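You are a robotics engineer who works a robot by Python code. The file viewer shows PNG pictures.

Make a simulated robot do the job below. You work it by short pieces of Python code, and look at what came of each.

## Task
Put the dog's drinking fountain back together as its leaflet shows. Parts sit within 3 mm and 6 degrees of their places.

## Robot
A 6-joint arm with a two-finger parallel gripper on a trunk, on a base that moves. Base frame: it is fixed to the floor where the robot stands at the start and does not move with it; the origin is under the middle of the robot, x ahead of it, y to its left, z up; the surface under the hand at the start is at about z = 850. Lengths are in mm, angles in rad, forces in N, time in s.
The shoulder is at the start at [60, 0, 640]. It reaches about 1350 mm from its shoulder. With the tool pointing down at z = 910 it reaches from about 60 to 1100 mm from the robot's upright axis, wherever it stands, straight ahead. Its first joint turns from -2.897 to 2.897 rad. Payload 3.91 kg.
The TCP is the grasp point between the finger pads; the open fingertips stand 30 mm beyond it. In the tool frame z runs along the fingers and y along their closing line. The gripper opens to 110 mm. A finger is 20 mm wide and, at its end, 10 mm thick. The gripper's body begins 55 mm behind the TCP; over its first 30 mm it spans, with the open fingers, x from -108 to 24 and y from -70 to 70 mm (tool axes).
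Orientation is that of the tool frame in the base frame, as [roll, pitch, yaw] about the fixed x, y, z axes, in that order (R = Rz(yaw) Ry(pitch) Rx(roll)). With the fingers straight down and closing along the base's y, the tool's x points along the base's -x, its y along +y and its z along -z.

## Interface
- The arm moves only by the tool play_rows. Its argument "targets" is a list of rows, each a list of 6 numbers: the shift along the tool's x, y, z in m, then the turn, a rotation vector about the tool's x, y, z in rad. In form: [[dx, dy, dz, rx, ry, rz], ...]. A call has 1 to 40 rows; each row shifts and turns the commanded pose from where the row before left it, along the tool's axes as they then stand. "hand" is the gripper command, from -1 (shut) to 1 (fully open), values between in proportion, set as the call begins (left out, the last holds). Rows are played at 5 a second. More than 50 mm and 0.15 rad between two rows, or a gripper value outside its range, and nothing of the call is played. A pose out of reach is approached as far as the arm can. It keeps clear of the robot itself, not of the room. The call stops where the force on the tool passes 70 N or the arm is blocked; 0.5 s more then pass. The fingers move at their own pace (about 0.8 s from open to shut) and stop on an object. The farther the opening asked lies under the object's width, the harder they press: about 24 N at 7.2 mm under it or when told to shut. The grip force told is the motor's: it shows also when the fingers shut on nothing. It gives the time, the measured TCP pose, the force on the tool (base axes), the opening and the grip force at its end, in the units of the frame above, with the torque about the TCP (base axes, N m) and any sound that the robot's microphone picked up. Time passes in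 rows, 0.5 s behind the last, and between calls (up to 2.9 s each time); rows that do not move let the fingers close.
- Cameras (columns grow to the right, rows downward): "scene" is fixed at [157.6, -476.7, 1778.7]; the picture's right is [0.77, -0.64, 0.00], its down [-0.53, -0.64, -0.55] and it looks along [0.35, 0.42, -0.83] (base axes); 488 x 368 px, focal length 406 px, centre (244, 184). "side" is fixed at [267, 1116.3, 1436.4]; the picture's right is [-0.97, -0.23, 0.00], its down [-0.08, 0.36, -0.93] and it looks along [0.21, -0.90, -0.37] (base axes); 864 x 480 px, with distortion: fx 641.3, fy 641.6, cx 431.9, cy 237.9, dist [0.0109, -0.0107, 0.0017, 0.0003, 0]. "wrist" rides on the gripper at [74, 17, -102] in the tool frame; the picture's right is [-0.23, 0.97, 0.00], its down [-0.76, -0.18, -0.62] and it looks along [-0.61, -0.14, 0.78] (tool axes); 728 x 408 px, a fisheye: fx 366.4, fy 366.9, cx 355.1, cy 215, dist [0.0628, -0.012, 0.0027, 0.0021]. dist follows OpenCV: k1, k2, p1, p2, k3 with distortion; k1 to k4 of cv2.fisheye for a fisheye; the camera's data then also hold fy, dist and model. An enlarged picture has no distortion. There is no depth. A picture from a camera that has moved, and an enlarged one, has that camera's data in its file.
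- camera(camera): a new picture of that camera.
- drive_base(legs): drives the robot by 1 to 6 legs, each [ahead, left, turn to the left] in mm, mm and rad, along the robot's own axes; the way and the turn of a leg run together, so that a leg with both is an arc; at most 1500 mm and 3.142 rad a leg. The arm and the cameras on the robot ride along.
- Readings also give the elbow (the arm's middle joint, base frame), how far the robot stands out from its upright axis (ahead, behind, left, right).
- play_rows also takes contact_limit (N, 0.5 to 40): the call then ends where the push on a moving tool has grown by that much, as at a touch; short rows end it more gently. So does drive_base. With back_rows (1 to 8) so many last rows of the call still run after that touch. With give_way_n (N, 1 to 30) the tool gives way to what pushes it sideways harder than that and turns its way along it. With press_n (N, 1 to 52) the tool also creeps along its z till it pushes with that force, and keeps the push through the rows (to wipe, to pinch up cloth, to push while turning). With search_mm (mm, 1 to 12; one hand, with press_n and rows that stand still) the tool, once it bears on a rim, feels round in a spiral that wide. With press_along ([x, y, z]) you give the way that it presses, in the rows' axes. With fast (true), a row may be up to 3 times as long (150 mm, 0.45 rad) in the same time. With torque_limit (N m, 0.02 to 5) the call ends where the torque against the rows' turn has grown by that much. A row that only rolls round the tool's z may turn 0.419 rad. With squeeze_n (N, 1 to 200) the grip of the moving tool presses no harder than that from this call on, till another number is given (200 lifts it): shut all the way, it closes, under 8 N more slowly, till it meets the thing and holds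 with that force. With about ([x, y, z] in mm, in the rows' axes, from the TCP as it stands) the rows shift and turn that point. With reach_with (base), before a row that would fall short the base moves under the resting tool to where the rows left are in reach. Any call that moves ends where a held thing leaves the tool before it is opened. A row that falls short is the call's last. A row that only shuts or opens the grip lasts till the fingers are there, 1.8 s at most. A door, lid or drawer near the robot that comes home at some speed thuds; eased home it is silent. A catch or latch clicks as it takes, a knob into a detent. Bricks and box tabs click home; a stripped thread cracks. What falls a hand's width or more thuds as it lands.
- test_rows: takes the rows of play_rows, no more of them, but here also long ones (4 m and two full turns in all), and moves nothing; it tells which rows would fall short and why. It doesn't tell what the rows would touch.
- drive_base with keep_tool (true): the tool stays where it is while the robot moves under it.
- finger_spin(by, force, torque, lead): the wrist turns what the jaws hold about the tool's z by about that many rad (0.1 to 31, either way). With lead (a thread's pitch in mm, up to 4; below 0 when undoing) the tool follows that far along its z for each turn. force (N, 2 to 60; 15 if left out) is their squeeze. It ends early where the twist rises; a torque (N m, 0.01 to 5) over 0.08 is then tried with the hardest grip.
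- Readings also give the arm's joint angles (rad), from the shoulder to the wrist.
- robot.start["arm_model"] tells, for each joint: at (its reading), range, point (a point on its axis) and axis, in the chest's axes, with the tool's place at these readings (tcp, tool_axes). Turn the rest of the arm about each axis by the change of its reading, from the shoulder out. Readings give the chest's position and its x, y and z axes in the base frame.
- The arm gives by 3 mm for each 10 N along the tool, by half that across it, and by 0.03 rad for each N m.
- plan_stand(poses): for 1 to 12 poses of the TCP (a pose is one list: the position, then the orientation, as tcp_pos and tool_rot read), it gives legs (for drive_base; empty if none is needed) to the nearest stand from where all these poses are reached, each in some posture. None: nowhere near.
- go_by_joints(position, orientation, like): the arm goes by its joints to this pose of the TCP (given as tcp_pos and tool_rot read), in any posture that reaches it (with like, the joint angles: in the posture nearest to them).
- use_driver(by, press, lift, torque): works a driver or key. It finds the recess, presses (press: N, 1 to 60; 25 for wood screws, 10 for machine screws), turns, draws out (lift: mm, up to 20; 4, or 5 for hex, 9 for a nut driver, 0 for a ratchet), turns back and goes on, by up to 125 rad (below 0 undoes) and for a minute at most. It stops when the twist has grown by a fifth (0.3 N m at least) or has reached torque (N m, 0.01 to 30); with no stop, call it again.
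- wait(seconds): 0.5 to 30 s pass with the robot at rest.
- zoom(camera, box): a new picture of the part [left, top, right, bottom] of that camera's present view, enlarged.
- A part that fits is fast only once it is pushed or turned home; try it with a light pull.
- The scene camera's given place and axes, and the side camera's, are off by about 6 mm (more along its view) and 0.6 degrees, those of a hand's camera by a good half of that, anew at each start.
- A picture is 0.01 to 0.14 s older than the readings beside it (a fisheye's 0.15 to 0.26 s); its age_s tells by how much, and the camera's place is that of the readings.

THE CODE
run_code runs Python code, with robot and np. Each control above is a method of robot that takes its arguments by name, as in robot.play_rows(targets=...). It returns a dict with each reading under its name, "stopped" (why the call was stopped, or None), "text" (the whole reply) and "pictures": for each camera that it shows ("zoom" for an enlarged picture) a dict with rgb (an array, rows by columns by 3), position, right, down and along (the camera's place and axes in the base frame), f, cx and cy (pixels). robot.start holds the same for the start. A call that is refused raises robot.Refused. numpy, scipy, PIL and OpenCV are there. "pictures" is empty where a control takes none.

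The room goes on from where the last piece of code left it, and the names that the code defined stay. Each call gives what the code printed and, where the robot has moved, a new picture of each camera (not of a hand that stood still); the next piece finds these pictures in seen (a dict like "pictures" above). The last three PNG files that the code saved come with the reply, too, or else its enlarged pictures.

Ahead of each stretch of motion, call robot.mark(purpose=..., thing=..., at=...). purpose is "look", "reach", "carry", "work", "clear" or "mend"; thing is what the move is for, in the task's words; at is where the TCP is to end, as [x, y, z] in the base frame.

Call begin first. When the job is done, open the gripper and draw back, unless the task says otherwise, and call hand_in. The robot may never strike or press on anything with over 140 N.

Request:
begin()

```text
The code runs in /workdir/runs/start0.
time: 0.0
tcp_pos: [638.8, 147.4, 1121.0]
tool_rot: [-3.141, 0.0, -3.141]
ft_force: [-0.1, -0.4, -0.5]
moment: [0.01, 0.01, -0.02]
gripper_width: 110.0
gripper_force: 0.0
joint angles: [-0.248, 0.01, 0.0, 1.47, -0.002, 1.66, 0.248]
elbow: [112.2, 12.5, 1231.4]
robot x, y, heading: [-2.6, 1.2, -0.002]
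stands out: [759.0, 305.0, 305.0, 305.0]
chest position: [60.6, 0.1, 639.5]
chest axes: [[1.0, 0.0, -0.003], [0.0, 1.0, -0.0005], [0.003, 0.0005, 1.0]]
at 0 s; pictures: scene, wrist, side
```

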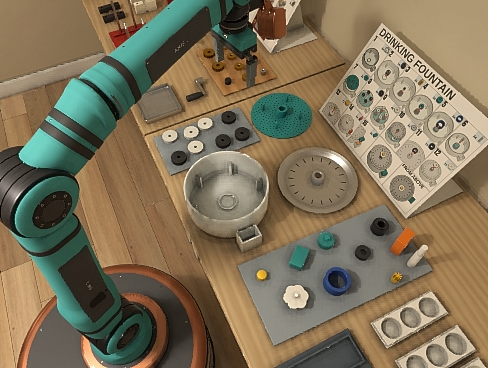

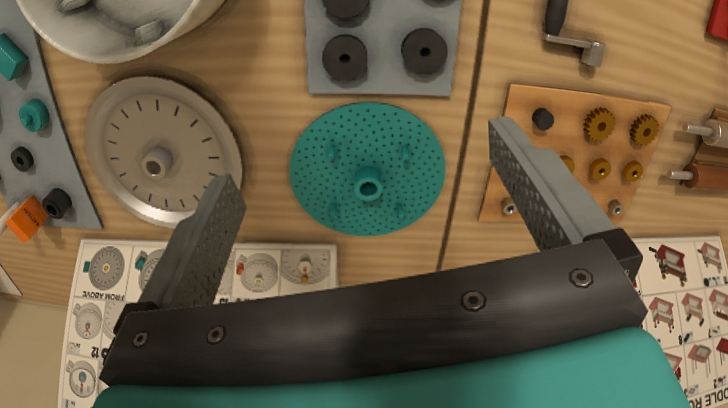

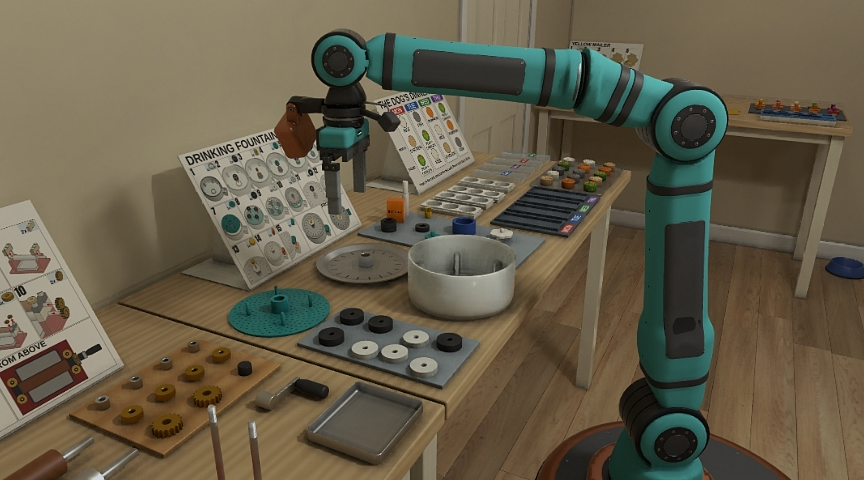

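```python
from PIL import Image
import cv2
print(robot.start.keys())
print(robot.start['arm_model'])
def sv(p,name):
    Image.fromarray(p['rgb'].astype(np.uint8)).save(name)
r=robot.zoom(camera='scene',box=[320,20,488,220]); p=r['pictures']['zoom']; print(p['rgb'].shape,{k:v for k,v in p.items() if k!='rgb'}); sv(p,'a.png')
r=robot.zoom(camera='side',box=[175,125,370,295]); p=r['pictures']['zoom']; print(p['rgb'].shape); sv(p,'b.png')
print(r['text'])
```

```text
dict_keys(['stopped', 'text', 'time', 'tcp_pos', 'tool_rot', 'ft_force', 'moment', 'gripper_width', 'gripper_force', 'joint angles', 'elbow', 'robot x, y, heading', 'stands out', 'chest position', 'chest axes', 'pictures', 'arm_model'])
{'at': [-0.24836, 0.01047, 0.0, 1.46869, -0.00087, 1.65963, 0.24784], 'range': [[-2.86234, 2.86234], [-1.46608, 2.05949], [0.0, 0.0], [0.03491, 2.56563], [-2.86234, 2.86234], [-2.00713, 2.00713], [-3.00197, 3.00197]], 'point': [[-1.5, -0.3, -149.3], [-1.9, -0.3, 0.7], [-0.6, 0.0, 178.5], [47.1, 12.3, 593.1], [211.9, 54.0, 655.7], [570.9, 145.1, 690.9], [571.3, 145.1, 620.9]], 'axis': [[0.003, 0.0005, -1.0], [-0.2458, 0.9693, -0.0002], [0.0, 0.0, 0.0], [-0.2458, 0.9693, -0.0002], [0.965, 0.2447, 0.0945], [-0.2457, 0.9693, -0.0011], [0.0058, 0.0003, -1.0]], 'slides': [False, False, False, False, False, False, False], 'tcp': [572.1, 145.2, 485.9], 'tool_axes': [[-1.0, -0.0003, -0.0058], [-0.0004, 1.0, 0.0003], [0.0058, 0.0003, -1.0]]}
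(368, 488, 3) {'position': array([ 157.6, -476.7, 1778.7]), 'right': array([ 0.7677, -0.6408,  0.    ]), 'down': array([-0.5337, -0.6395, -0.5533]), 'along': array([ 0.3545,  0.4248, -0.833 ]), 'f': 747.5, 'cx': 39.0, 'cy': 301.8, 'age_s': 0.089}
(480, 864, 3)
2.82 times; it has an f, cx and cy of its own
at 0 s; pictures: a.png, b.png
```

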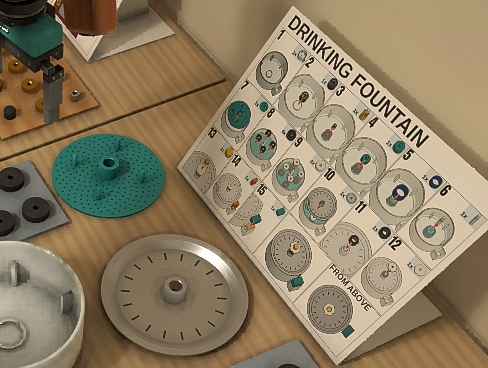

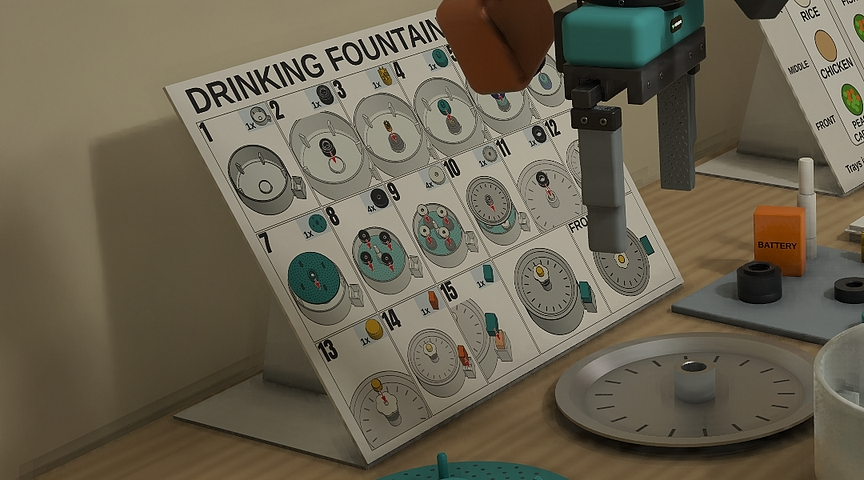

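```python
def cam(p): return {k:(np.array(v) if isinstance(v,(list,np.ndarray)) else v) for k,v in p.items()}
def ray(p,u,v):
    f=p.get('f'); fy=p.get('fy',f)
    x=(u-p['cx'])/f; y=(v-p['cy'])/fy
    if p.get('dist') is not None and np.any(np.array(p['dist'])!=0):
        K=np.array([[f,0,p['cx']],[0,fy,p['cy']],[0,0,1.]])
        pt=np.array([[[u,v]]],float)
        if 'fish' in str(p.get('model','')):
            x,y=cv2.fisheye.undistortPoints(pt,K,np.array(p['dist'],float))[0,0]
        else:
            x,y=cv2.undistortPoints(pt,K,np.array(p['dist'],float))[0,0]
    d=np.array(p['right'])*x+np.array(p['down'])*y+np.array(p['along'])
    return d/np.linalg.norm(d)
def proj(p,P):
    P=np.atleast_2d(np.array(P,float))-np.array(p['position'])
    C=np.stack([P@np.array(p['right']),P@np.array(p['down']),P@np.array(p['along'])],1)
    f=p['f']; fy=p.get('fy',f)
    x=C[:,0]/C[:,2]; y=C[:,1]/C[:,2]
    if p.get('dist') is not None and np.any(np.array(p['dist'])!=0):
        d=p['dist']
        if 'fish' in str(p.get('model','')):
            r=np.hypot(C[:,0],C[:,1])+1e-12; th=np.arctan2(r,C[:,2])
            td=th*(1+d[0]*th**2+d[1]*th**4+d[2]*th**6+d[3]*th**8)
            x=C[:,0]/r*td; y=C[:,1]/r*td
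        else:
            r2=x*x+y*y; k=1+d[0]*r2+d[1]*r2*r2+d[4]*r2**3
            x,y=x*k+2*d[2]*x*y+d[3]*(r2+2*x*x), y*k+d[2]*(r2+2*y*y)+2*d[3]*x*y
    return np.stack([x*f+p['cx'],y*fy+p['cy']],1)
def onz(p,u,v,z):
    d=ray(p,u,v); o=np.array(p['position']); return o+d*(z-o[2])/d[2]
def tri(*obs):
    A=np.zeros((3,3)); b=np.zeros(3)
    for p,u,v in obs:
        d=ray(p,u,v); M=np.eye(3)-np.outer(d,d); A+=M; b+=M@np.array(p['position'])
    X=np.linalg.solve(A,b)
    res=[np.linalg.norm(np.cross(X-np.array(p['position']),ray(p,u,v))) for p,u,v in obs]
    return X,res
P0=robot.start['pictures']
for k,p in P0.items(): print(k,{a:b for a,b in p.items() if a!='rgb'})
def tiles(camera,box,w,h):
    out=[]
    xs=np.arange(box[0],box[2],w*0.9); ys=np.arange(box[1],box[3],h*0.9)
    W,H={'scene':(488,368),'side':(864,480),'wrist':(728,408)}[camera]
    for x in xs:
        for y in ys:
            x0=min(x,W-w); y0=min(y,H-h)
            out.append(robot.zoom(camera=camera,box=[int(x0),int(y0),int(x0+w),int(y0+h)])['pictures']['zoom'])
    return out
def render(ts,O,U,V,W,H):
    # plane image: pixel (i,j) -> O+U*i+V*j
    ii,jj=np.meshgrid(np.arange(W),np.arange(H))
    P=O[None]+ii.reshape(-1,1)*U[None]+jj.reshape(-1,1)*V[None]
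    out=np.zeros((H,W,3),np.uint8); best=np.full((H,W),-1e9)
    for t in ts:
        uv=proj(t,P).reshape(H,W,2).astype(np.float32)
        h,w=t['rgb'].shape[:2]
        m=np.minimum(np.minimum(uv[...,0],w-1-uv[...,0]),np.minimum(uv[...,1],h-1-uv[...,1]))
        im=cv2.remap(t['rgb'].astype(np.uint8),uv[...,0],uv[...,1],cv2.INTER_CUBIC)
        k=(m>best)&(m>=0); out[k]=im[k]; best[k]=m[k]
    return out
TS=tiles('scene',[318,20,488,222],81,61)
TD=tiles('side',[175,125,365,295],144,80)
print(len(TS),len(TD))
for a,b in [((380,23),(179,155)),((320,110),(249,290)),((405,219),(362,227))]:
    print(tri((P0['scene'],*a),(P0['side'],*b)))
```

```text
scene {'position': array([ 157.6, -476.7, 1778.7]), 'right': array([ 0.7677, -0.6408,  0.    ]), 'down': array([-0.5337, -0.6395, -0.5533]), 'along': array([ 0.3545,  0.4248, -0.833 ]), 'f': 406.3, 'cx': 244.0, 'cy': 184.0, 'age_s': 0.089}
wrist {'position': array([ 566. ,  165.1, 1222.6]), 'right': array([2.273e-01, 9.738e-01, 1.000e-04]), 'down': array([ 0.7614, -0.1777,  0.6234]), 'along': array([ 0.6071, -0.1416, -0.7818]), 'f': 366.4, 'cx': 355.1, 'cy': 215.0, 'fy': 366.9, 'dist': array([ 0.0628, -0.012 ,  0.0027,  0.0021]), 'model': 'fisheye', 'age_s': 0.204}
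side {'position': array([ 267. , 1116.3, 1436.4]), 'right': array([-0.9742, -0.2256,  0.    ]), 'down': array([-0.0842,  0.3636, -0.9278]), 'along': array([ 0.2093, -0.9038, -0.3732]), 'f': 641.3, 'cx': 431.9, 'cy': 237.9, 'fy': 641.6, 'dist': array([ 0.0109, -0.0107,  0.0017,  0.0003,  0.    ]), 'model': 'radial', 'age_s': 0.096}
12 6
(array([1037.83696713,   19.94614341, 1117.45429592]), [np.float64(3.871037988600002), np.float64(3.871037988600416)])
(array([902.23431286,  53.42295468, 852.24589567]), [np.float64(6.682781624778353), np.float64(6.682781624778368)])
(array([ 798.89068521, -354.91922047,  845.97016159]), [np.float64(6.30641928599426), np.float64(6.306419285994233)])
at 0 s; pictures: 019_zoom.png, 020_zoom.png, 021_zoom.png
```

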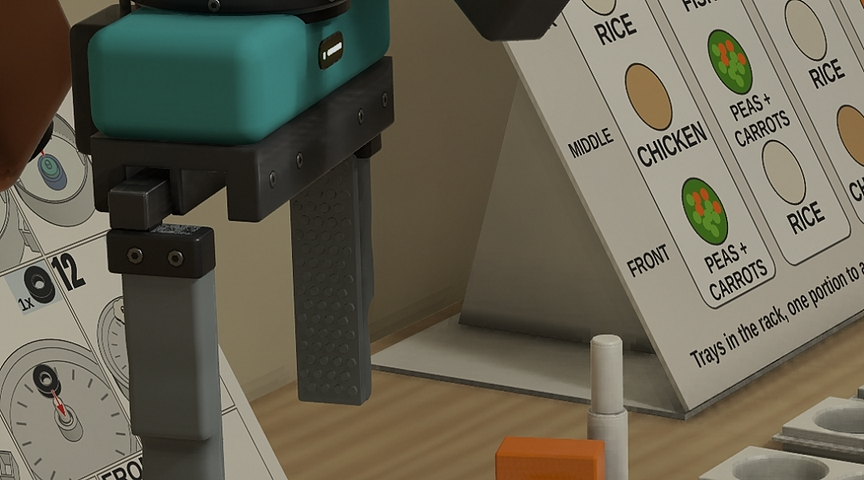

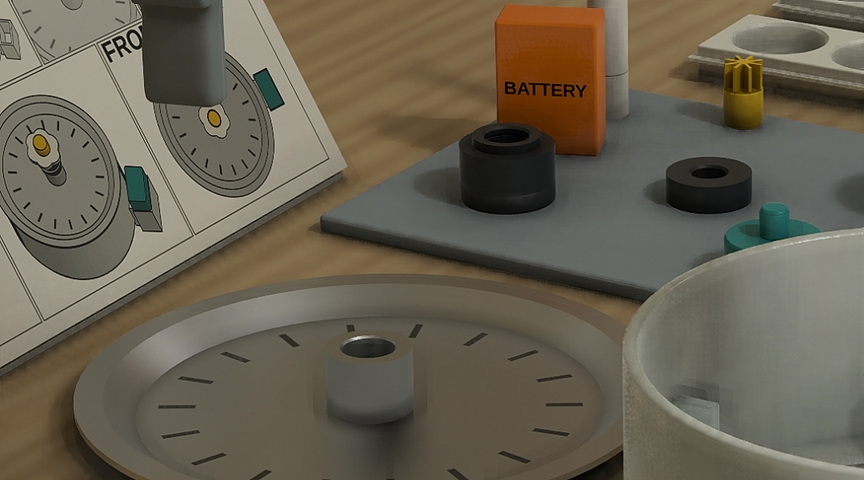

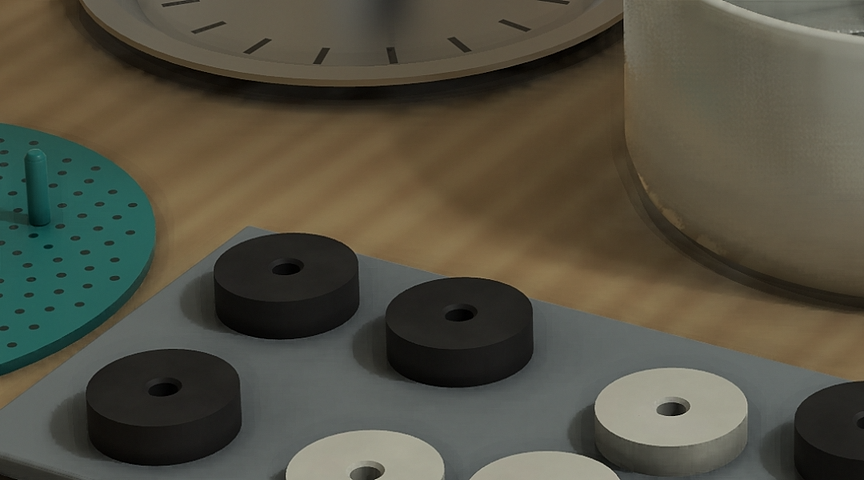

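```python
TL=np.array([1037.8,19.9,1117.5]); BL=np.array([902.2,53.4,852.2]); BR=np.array([798.9,-354.9,846.0])
U=(BR-BL); V=(BL-TL); print(np.linalg.norm(U),np.linalg.norm(V),U@V/np.linalg.norm(U)/np.linalg.norm(V))
s=4
Uu=U/np.linalg.norm(U)/s; Vv=V/np.linalg.norm(V)/s
O=TL-Uu*40-Vv*40
A=render(TS,O,Uu,Vv,1780,1300); B=render(TD,O,Uu,Vv,1780,1300)
Image.fromarray(A).save('a.png'); Image.fromarray(B).save('b.png')
```

```text
421.2104224731387 299.82278098903686 0.015633175695292018
at 0 s; pictures: a.png, b.png
```

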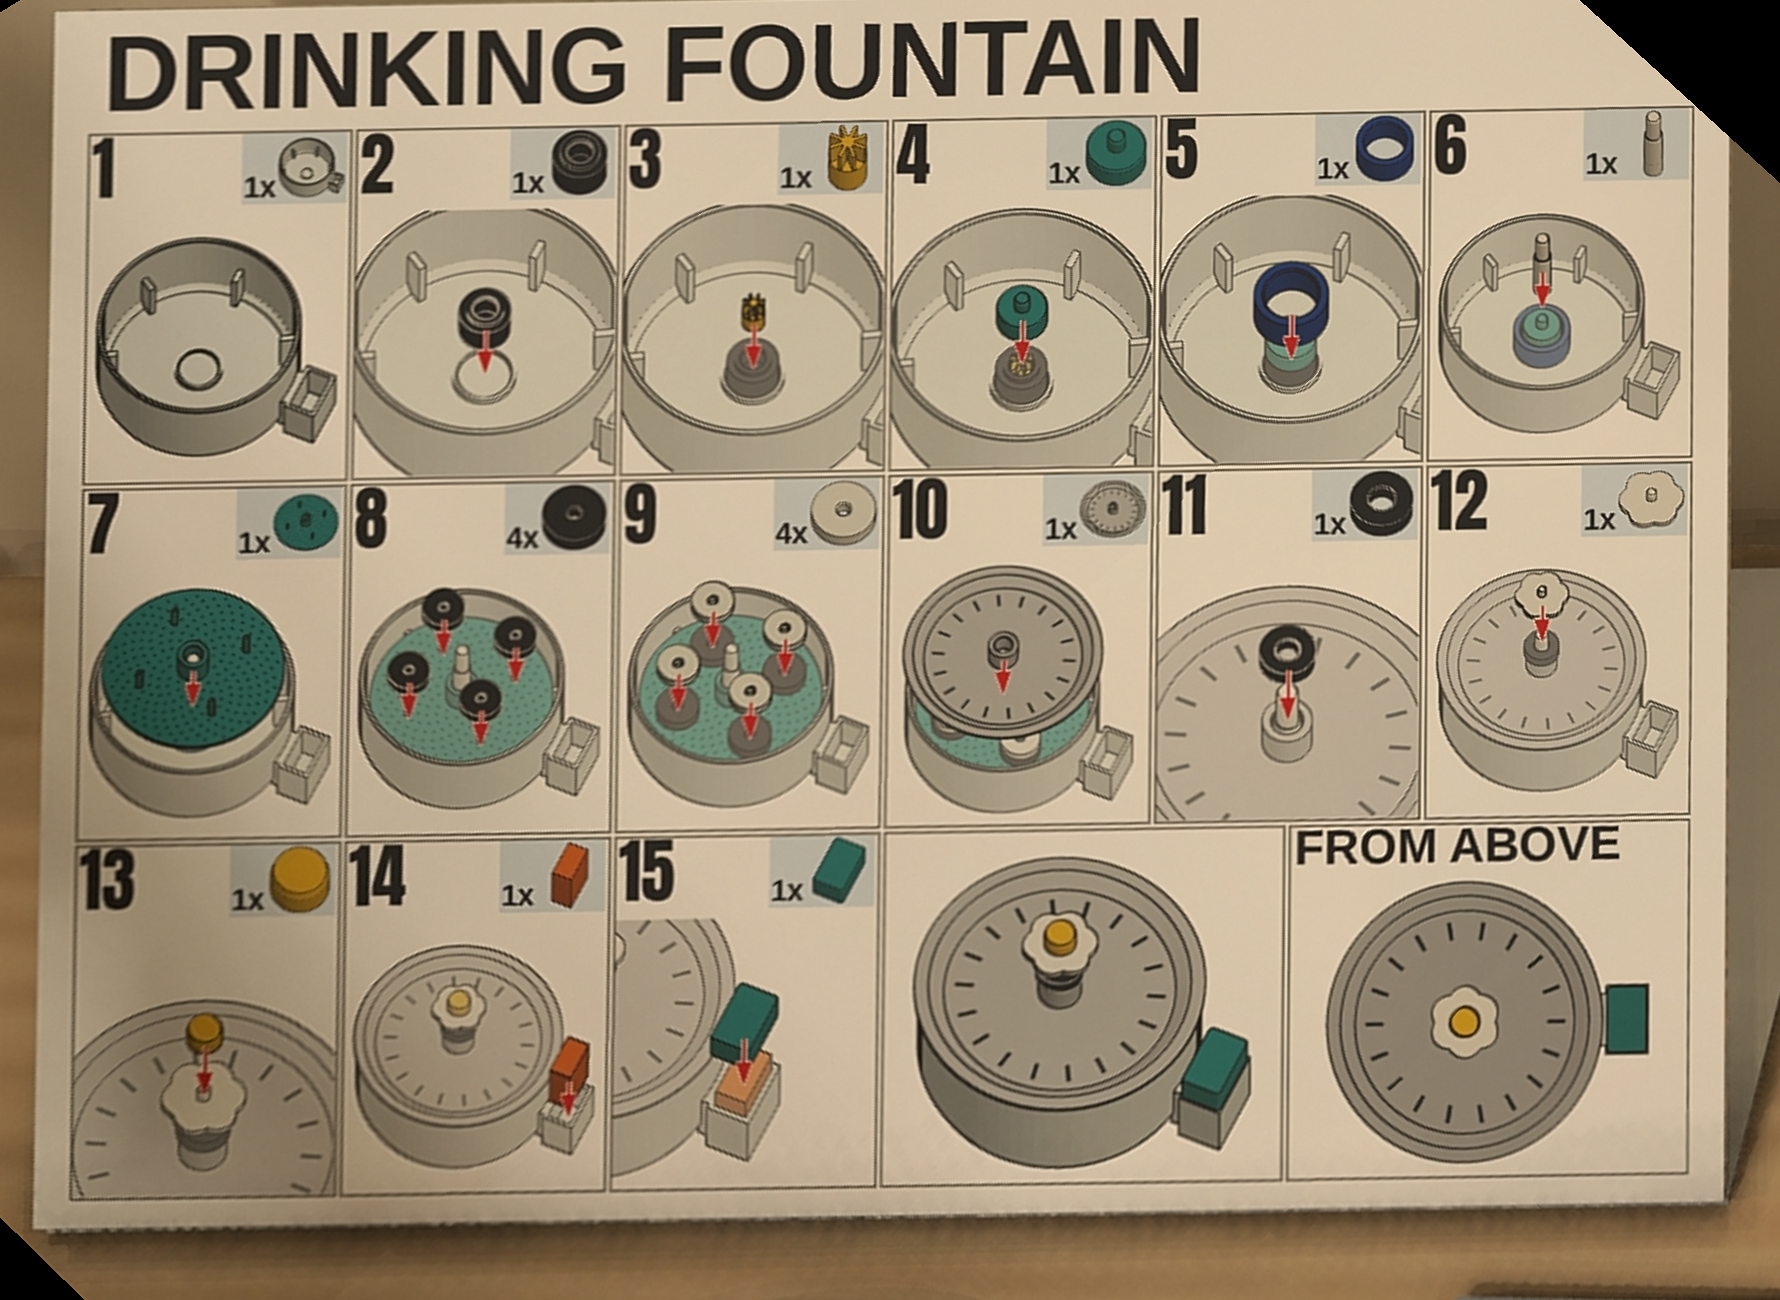

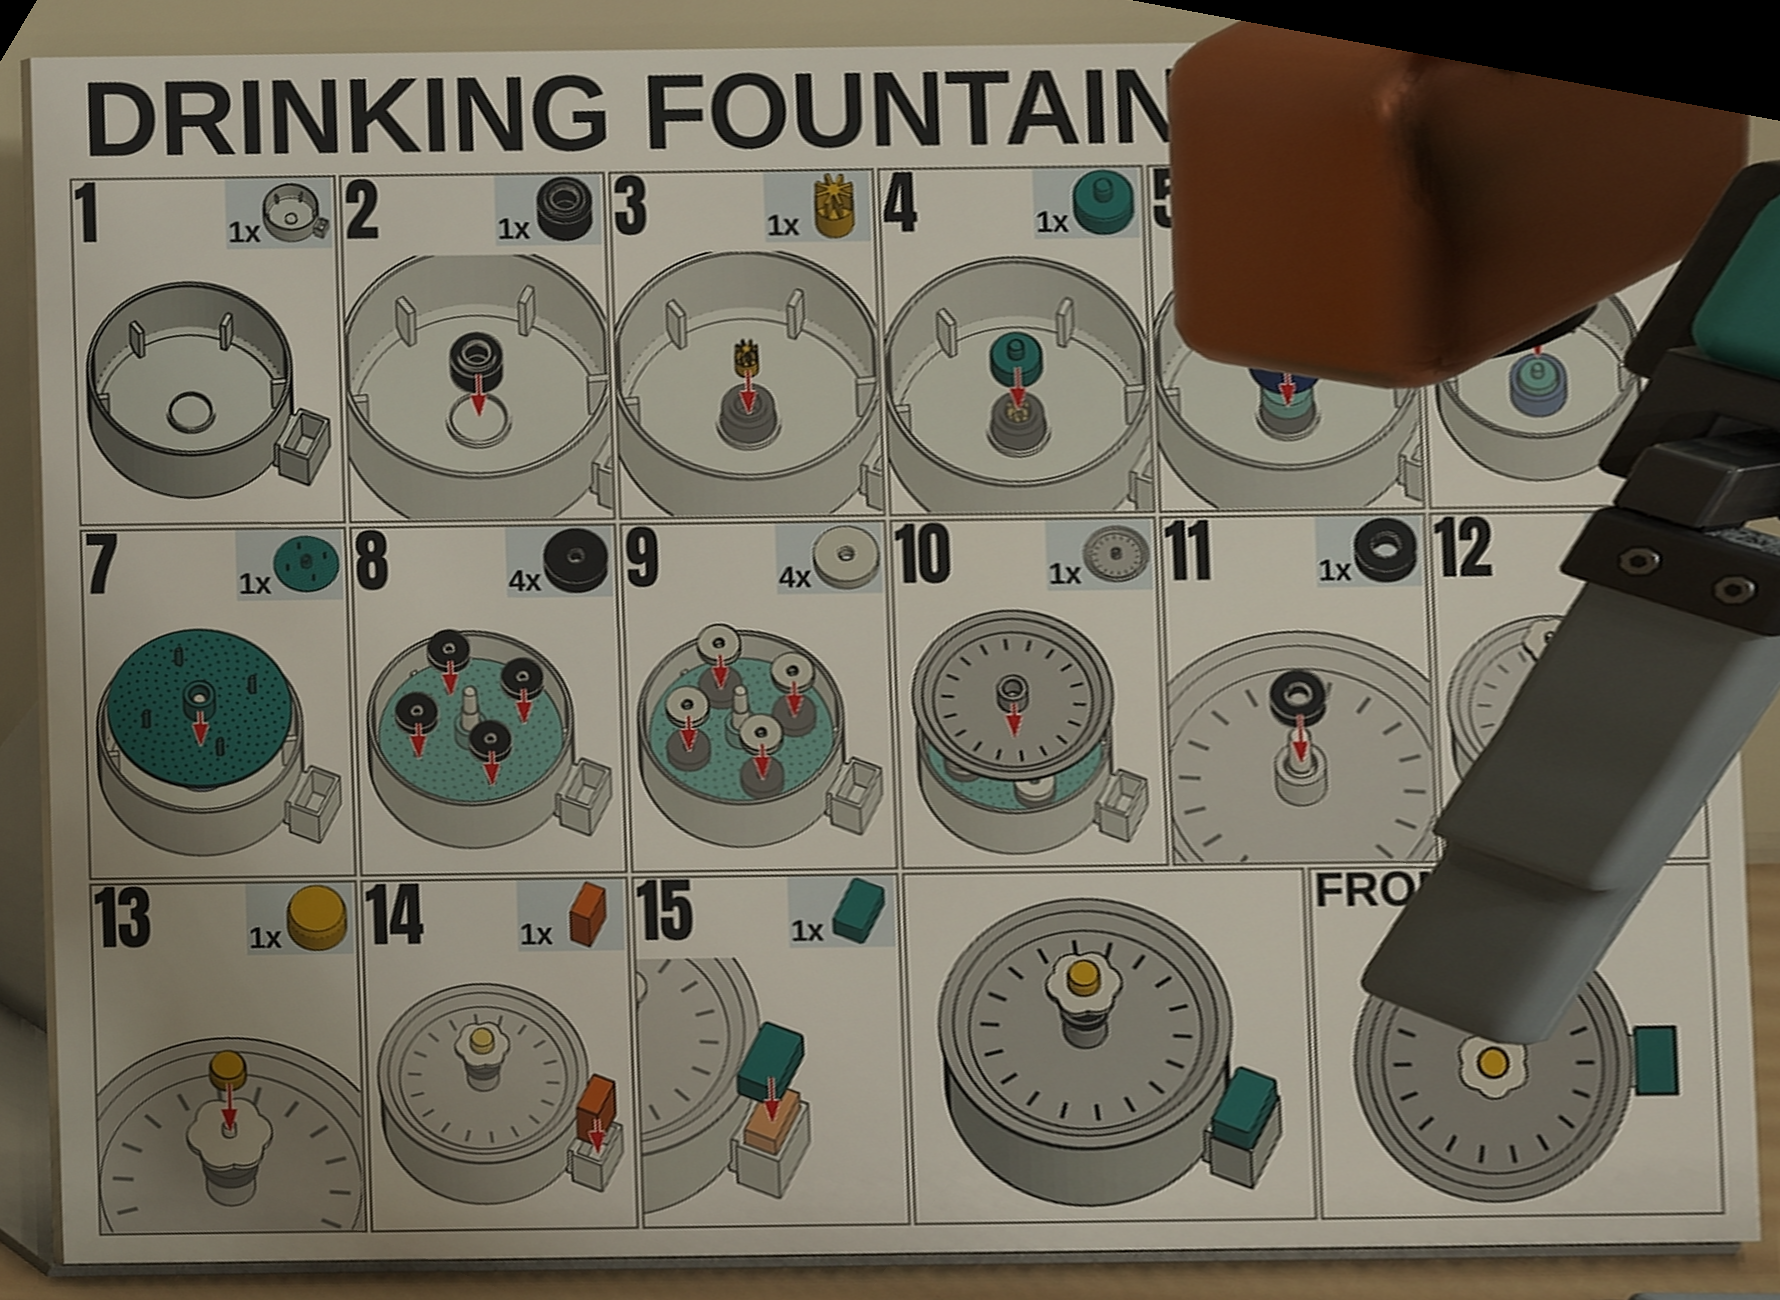

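```python
def mosaic(camera,box,scale=6):
    w,h={'scene':(81,61),'side':(144,80),'wrist':(121,68)}[camera]
    ts=tiles(camera,box,w,h)
    t=ts[0]
    W,H={'scene':(488,368),'side':(864,480),'wrist':(728,408)}[camera]
    return ts
def virt(ts,base,box,scale):
    # virtual pinhole image with the axes of base
    f=base['f']*scale
    cx=(base['cx']-box[0])*scale; cy=(base['cy']-box[1])*scale
    W=int((box[2]-box[0])*scale); H=int((box[3]-box[1])*scale)
    R,D,A=[np.array(base[k]) for k in('right','down','along')]
    O=np.array(base['position'])+1000*(A-R*cx/f-D*cy/f)
    im=render(ts,O,R*1000/f,D*1000/f,W,H)
    return dict(rgb=im,position=np.array(base['position']),right=R,down=D,along=A,f=f,cx=cx,cy=cy)
b1=[150,85,365,260]; b2=[230,195,445,350]
TS1=tiles('scene',b1,81,61); TS2=tiles('scene',b2,81,61)
S1=virt(TS1+TS2,P0['scene'],b1,6); S2=virt(TS1+TS2,P0['scene'],b2,6)
sv(S1,'a.png'); sv(S2,'b.png')
b3=[220,175,560,395]
TD1=tiles('side',b3,144,80); D1=virt(TD1,P0['side'],b3,5.5); sv(D1,'c.png')
```

```text
at 0 s; pictures: a.png, b.png, c.png
```

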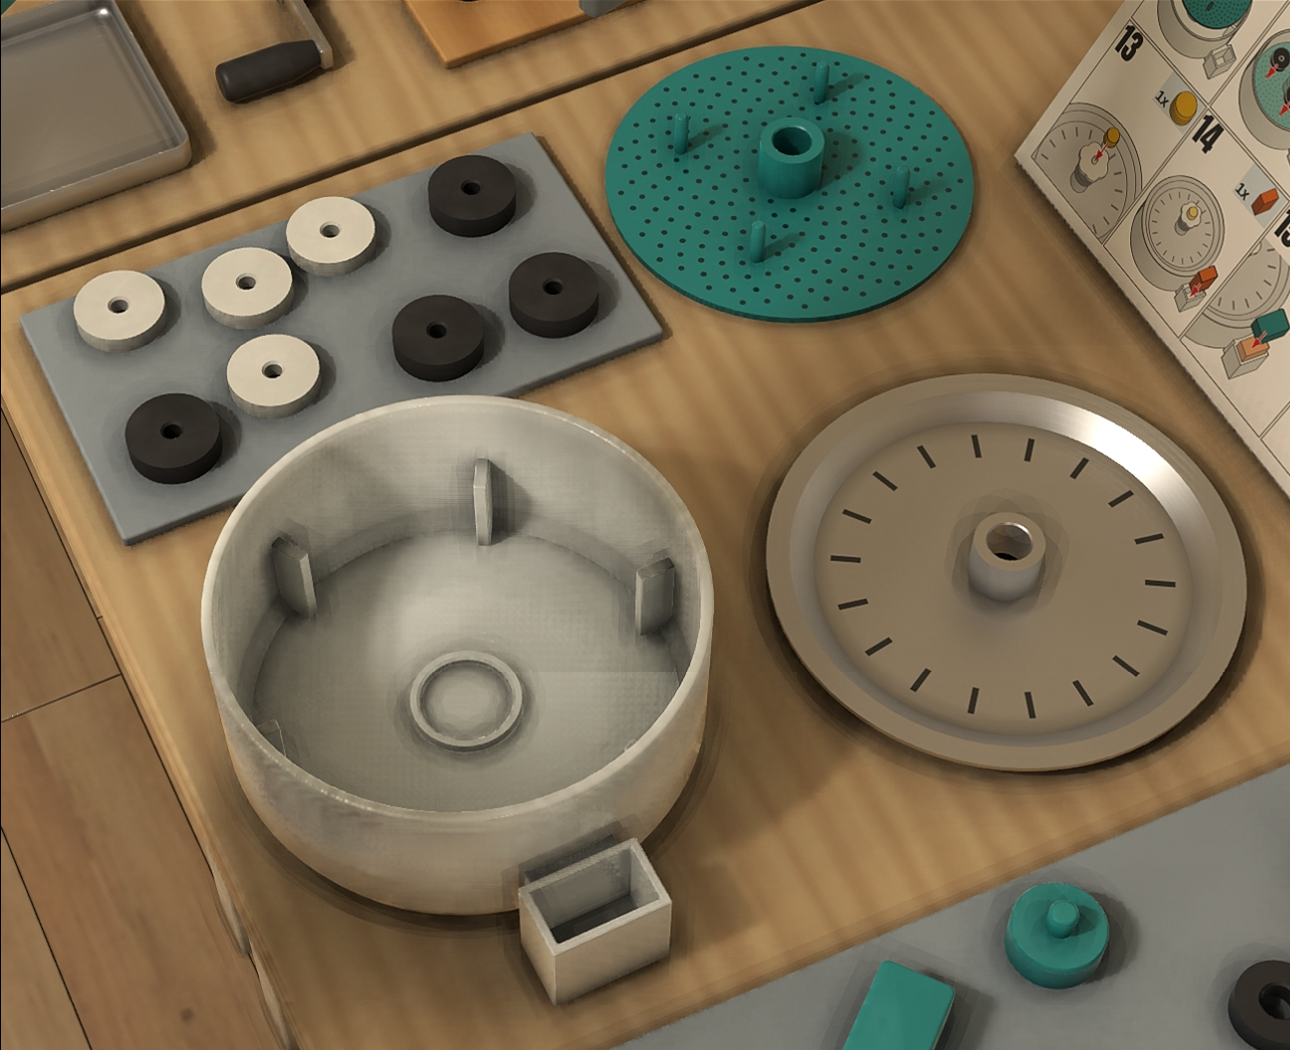

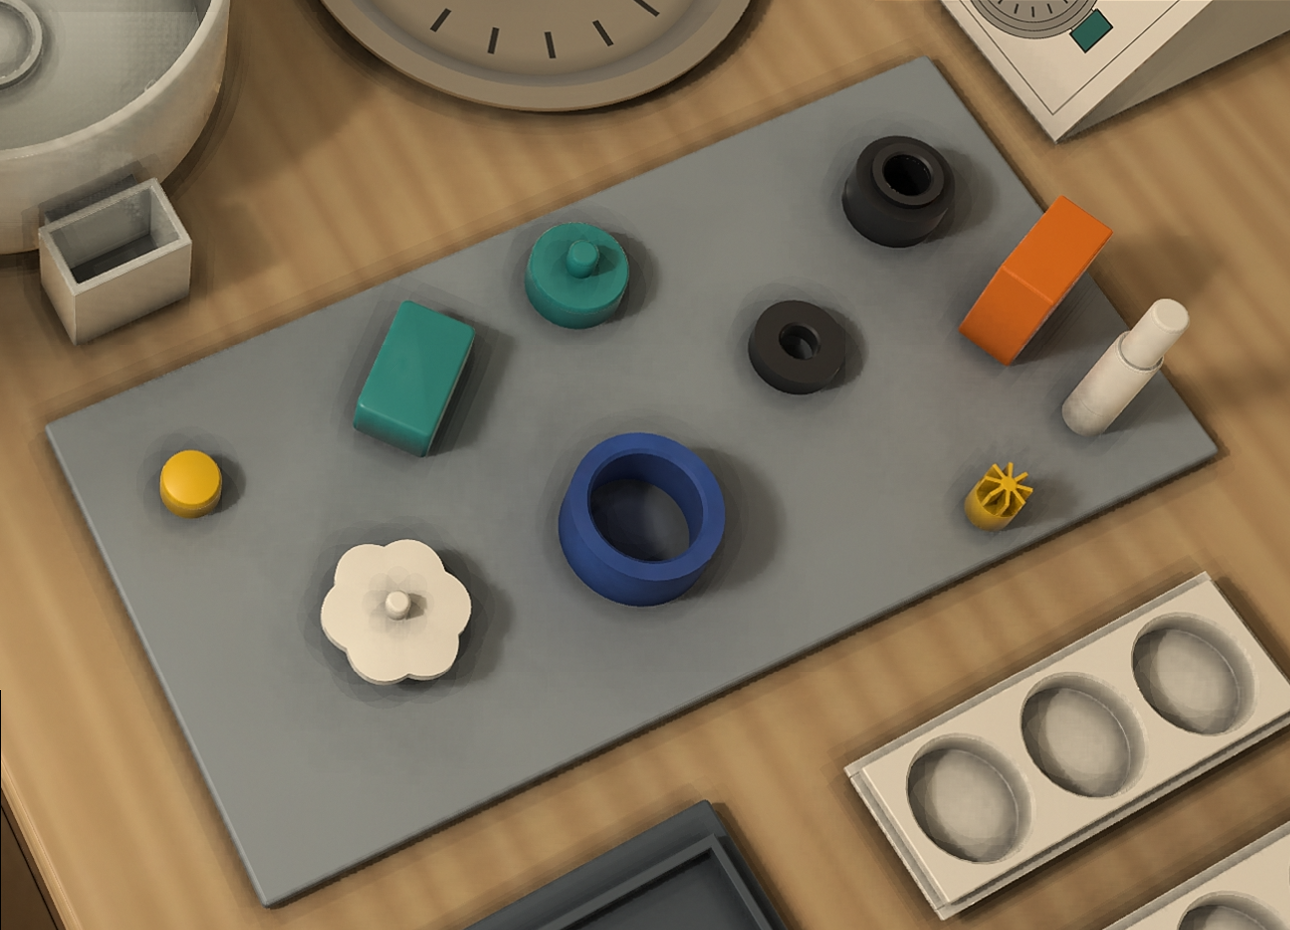

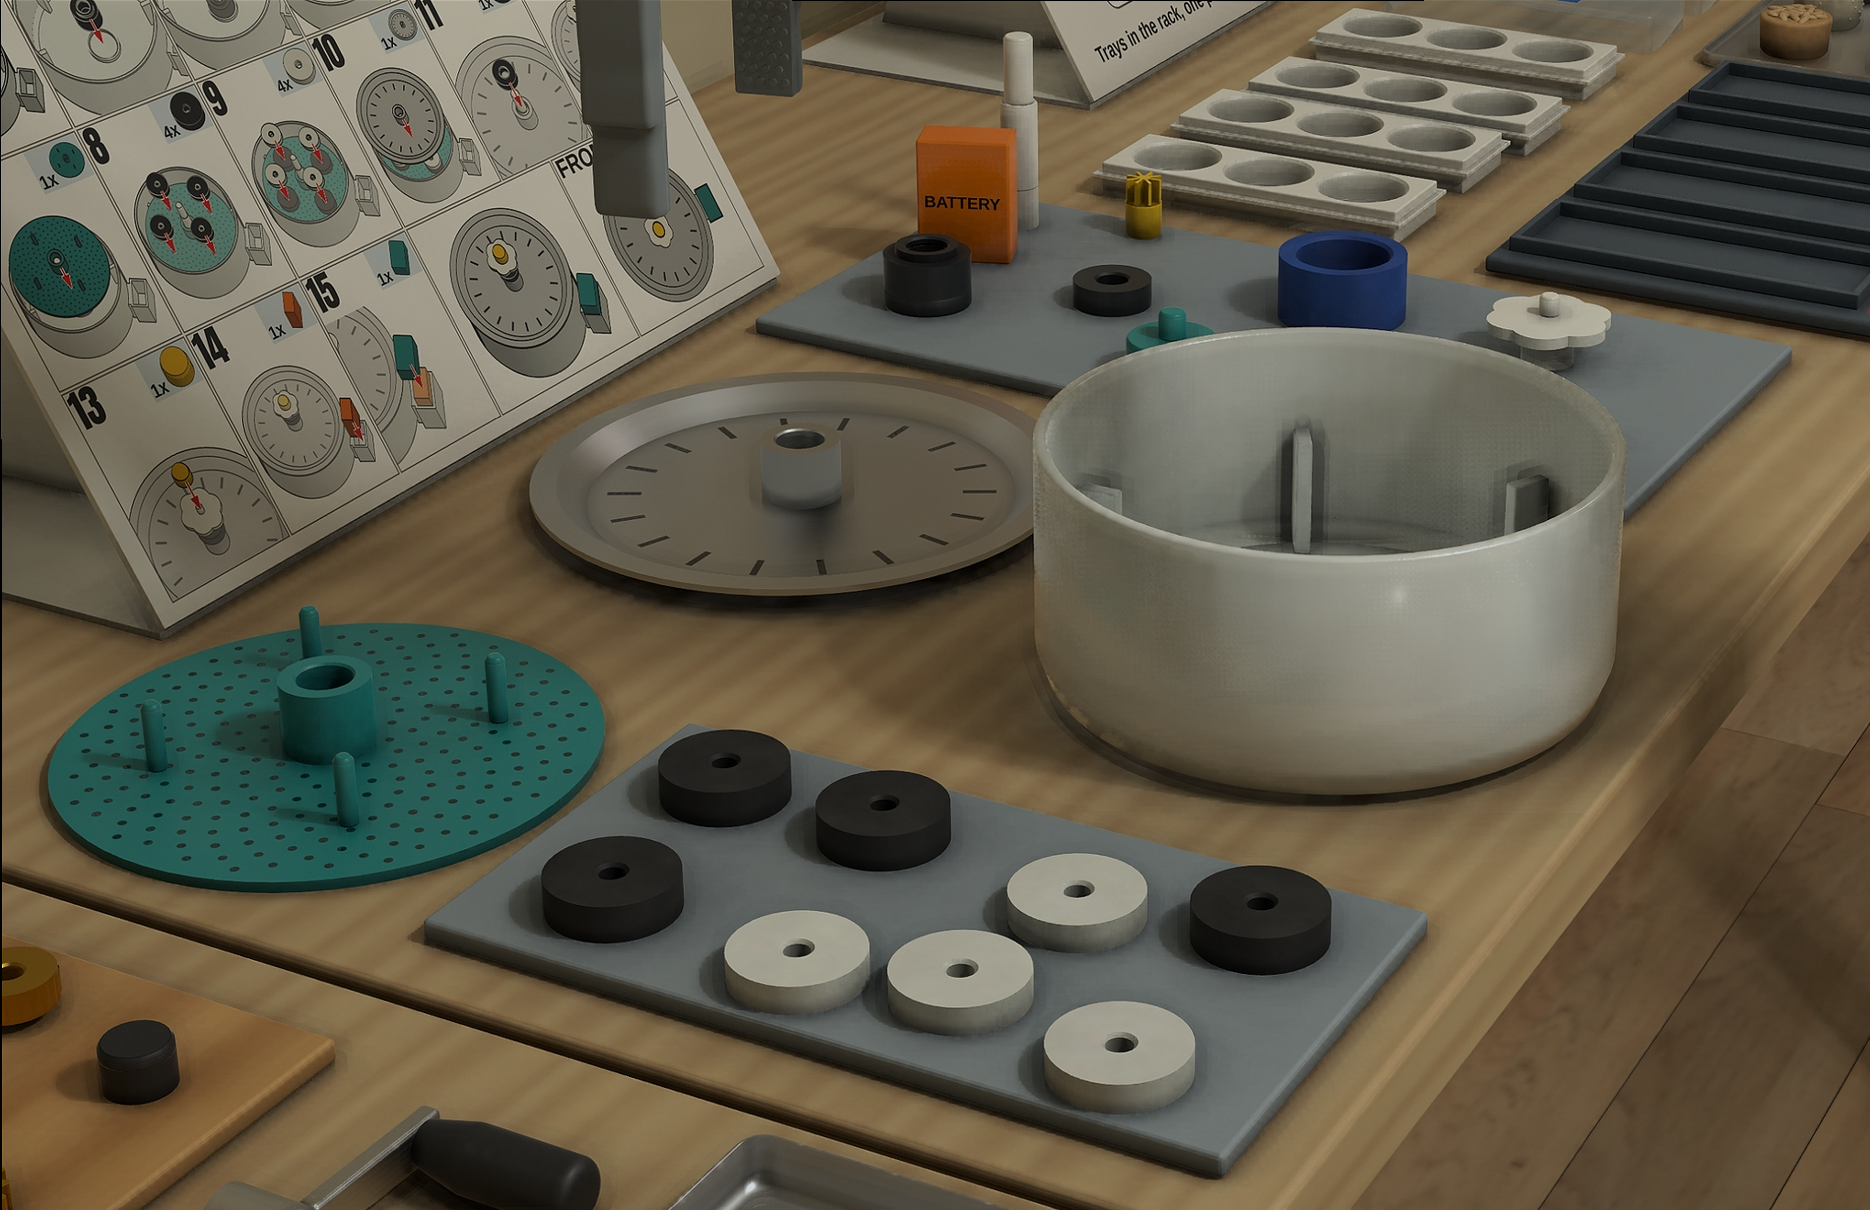

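```python
r=robot.zoom(camera='wrist',box=[240,0,480,240]); W1=r['pictures']['zoom']; print(r['text'],{a:b for a,b in W1.items() if a!='rgb'}); sv(W1,'a.png')
r=robot.zoom(camera='wrist',box=[0,0,260,250]); W2=r['pictures']['zoom']; print(r['text'],{a:b for a,b in W2.items() if a!='rgb'}); sv(W2,'b.png')
r=robot.zoom(camera='scene',box=[200,20,281,95]); sv(r['pictures']['zoom'],'c.png')
```

```text
2.65 times; it has an f, cx and cy of its own {'position': array([ 566. ,  165.1, 1222.6]), 'right': array([2.273e-01, 9.738e-01, 1.000e-04]), 'down': array([ 0.7614, -0.1777,  0.6234]), 'along': array([ 0.6071, -0.1416, -0.7818]), 'f': 971.7, 'cx': 348.0, 'cy': 656.2, 'age_s': 0.204}
1.55 times; it has an f, cx and cy of its own {'position': array([ 566. ,  165.1, 1222.6]), 'right': array([2.273e-01, 9.738e-01, 1.000e-04]), 'down': array([ 0.7614, -0.1777,  0.6234]), 'along': array([ 0.6071, -0.1416, -0.7818]), 'f': 568.5, 'cx': 878.5, 'cy': 592.4, 'age_s': 0.204}
at 0 s; pictures: a.png, b.png, c.png
```

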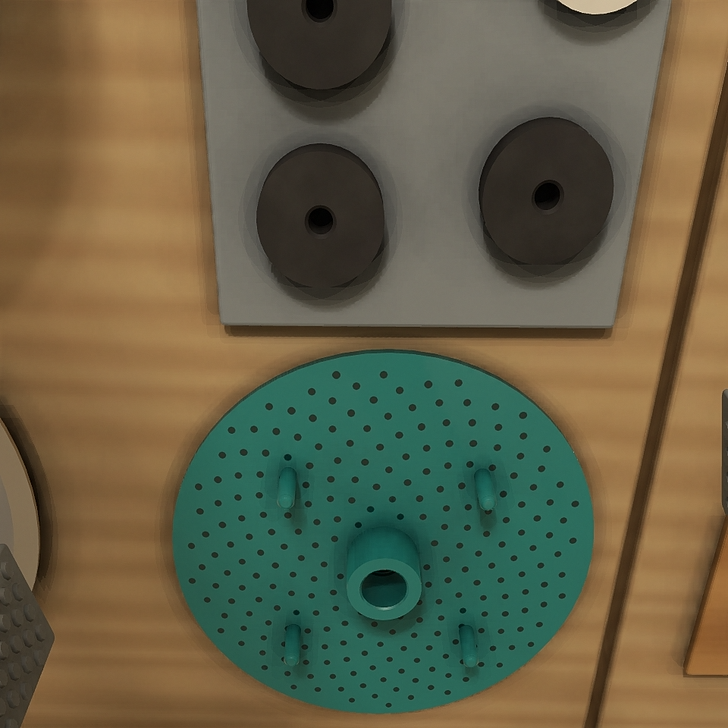

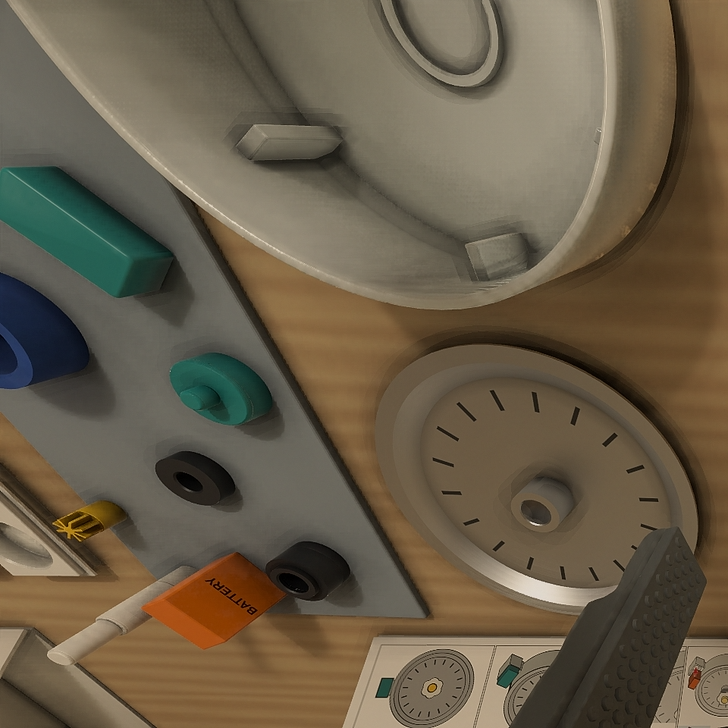

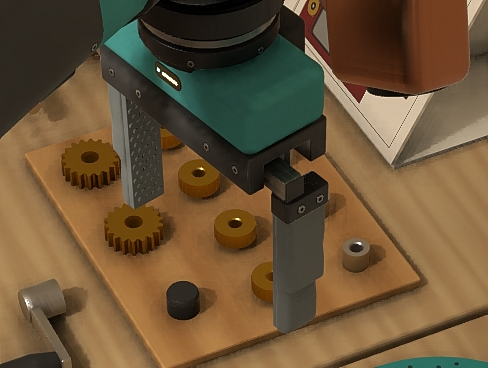

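```python
from scipy.spatial.transform import Rotation as Rot
def RM(rpy): return Rot.from_euler('xyz',rpy).as_matrix()
st=robot.start
T0=np.array(st['tcp_pos']); R0=RM(st['tool_rot']); print(st['tcp_pos'],st['tool_rot'])
def Z(camera,box): return robot.zoom(camera=camera,box=[int(b) for b in box])['pictures']['zoom']
def draw(p,polys,scale=1,col=(255,0,0),im=None):
    if im is None:
        im=p['rgb'].astype(np.uint8).copy()
        if scale!=1: im=cv2.resize(im,None,fx=scale,fy=scale,interpolation=cv2.INTER_CUBIC)
    for P in polys:
        uv=(proj(p,P)+0.5)*scale-0.5
        cv2.polylines(im,[np.round(uv*16).astype(np.int32)],False,col,1,cv2.LINE_AA,4)
    return im
def fingers(T,R,w):
    out=[]
    for s in(1,-1):
        q=np.array([[10,s*w/2,30],[10,s*(w/2+10),30],[-10,s*(w/2+10),30],[-10,s*w/2,30],[10,s*w/2,30]],float)
        out.append(q@R.T+T)
        for x in(10,-10):
            out.append(np.array([[x,s*w/2,30],[x,s*w/2,-40]],float)@R.T+T)
    return out
FS=Z('scene',[200,45,281,106]); FD=Z('side',[275,150,419,230]); FW1=Z('wrist',[160,150,280,270]); FW2=Z('wrist',[460,100,600,240])
F=fingers(T0,R0,110)
Image.fromarray(draw(FS,F,3)).save('a.png');Image.fromarray(draw(FD,F,2)).save('b.png')
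Image.fromarray(np.hstack([draw(FW1,F),draw(FW2,F)])).save('c.png')
print(FW1['rgb'].shape,FW2['rgb'].shape)
```

```text
[638.8, 147.4, 1121.0] [-3.141, 0.0, -3.141]
(728, 728, 3) (728, 728, 3)
at 0 s; pictures: a.png, b.png, c.png
```

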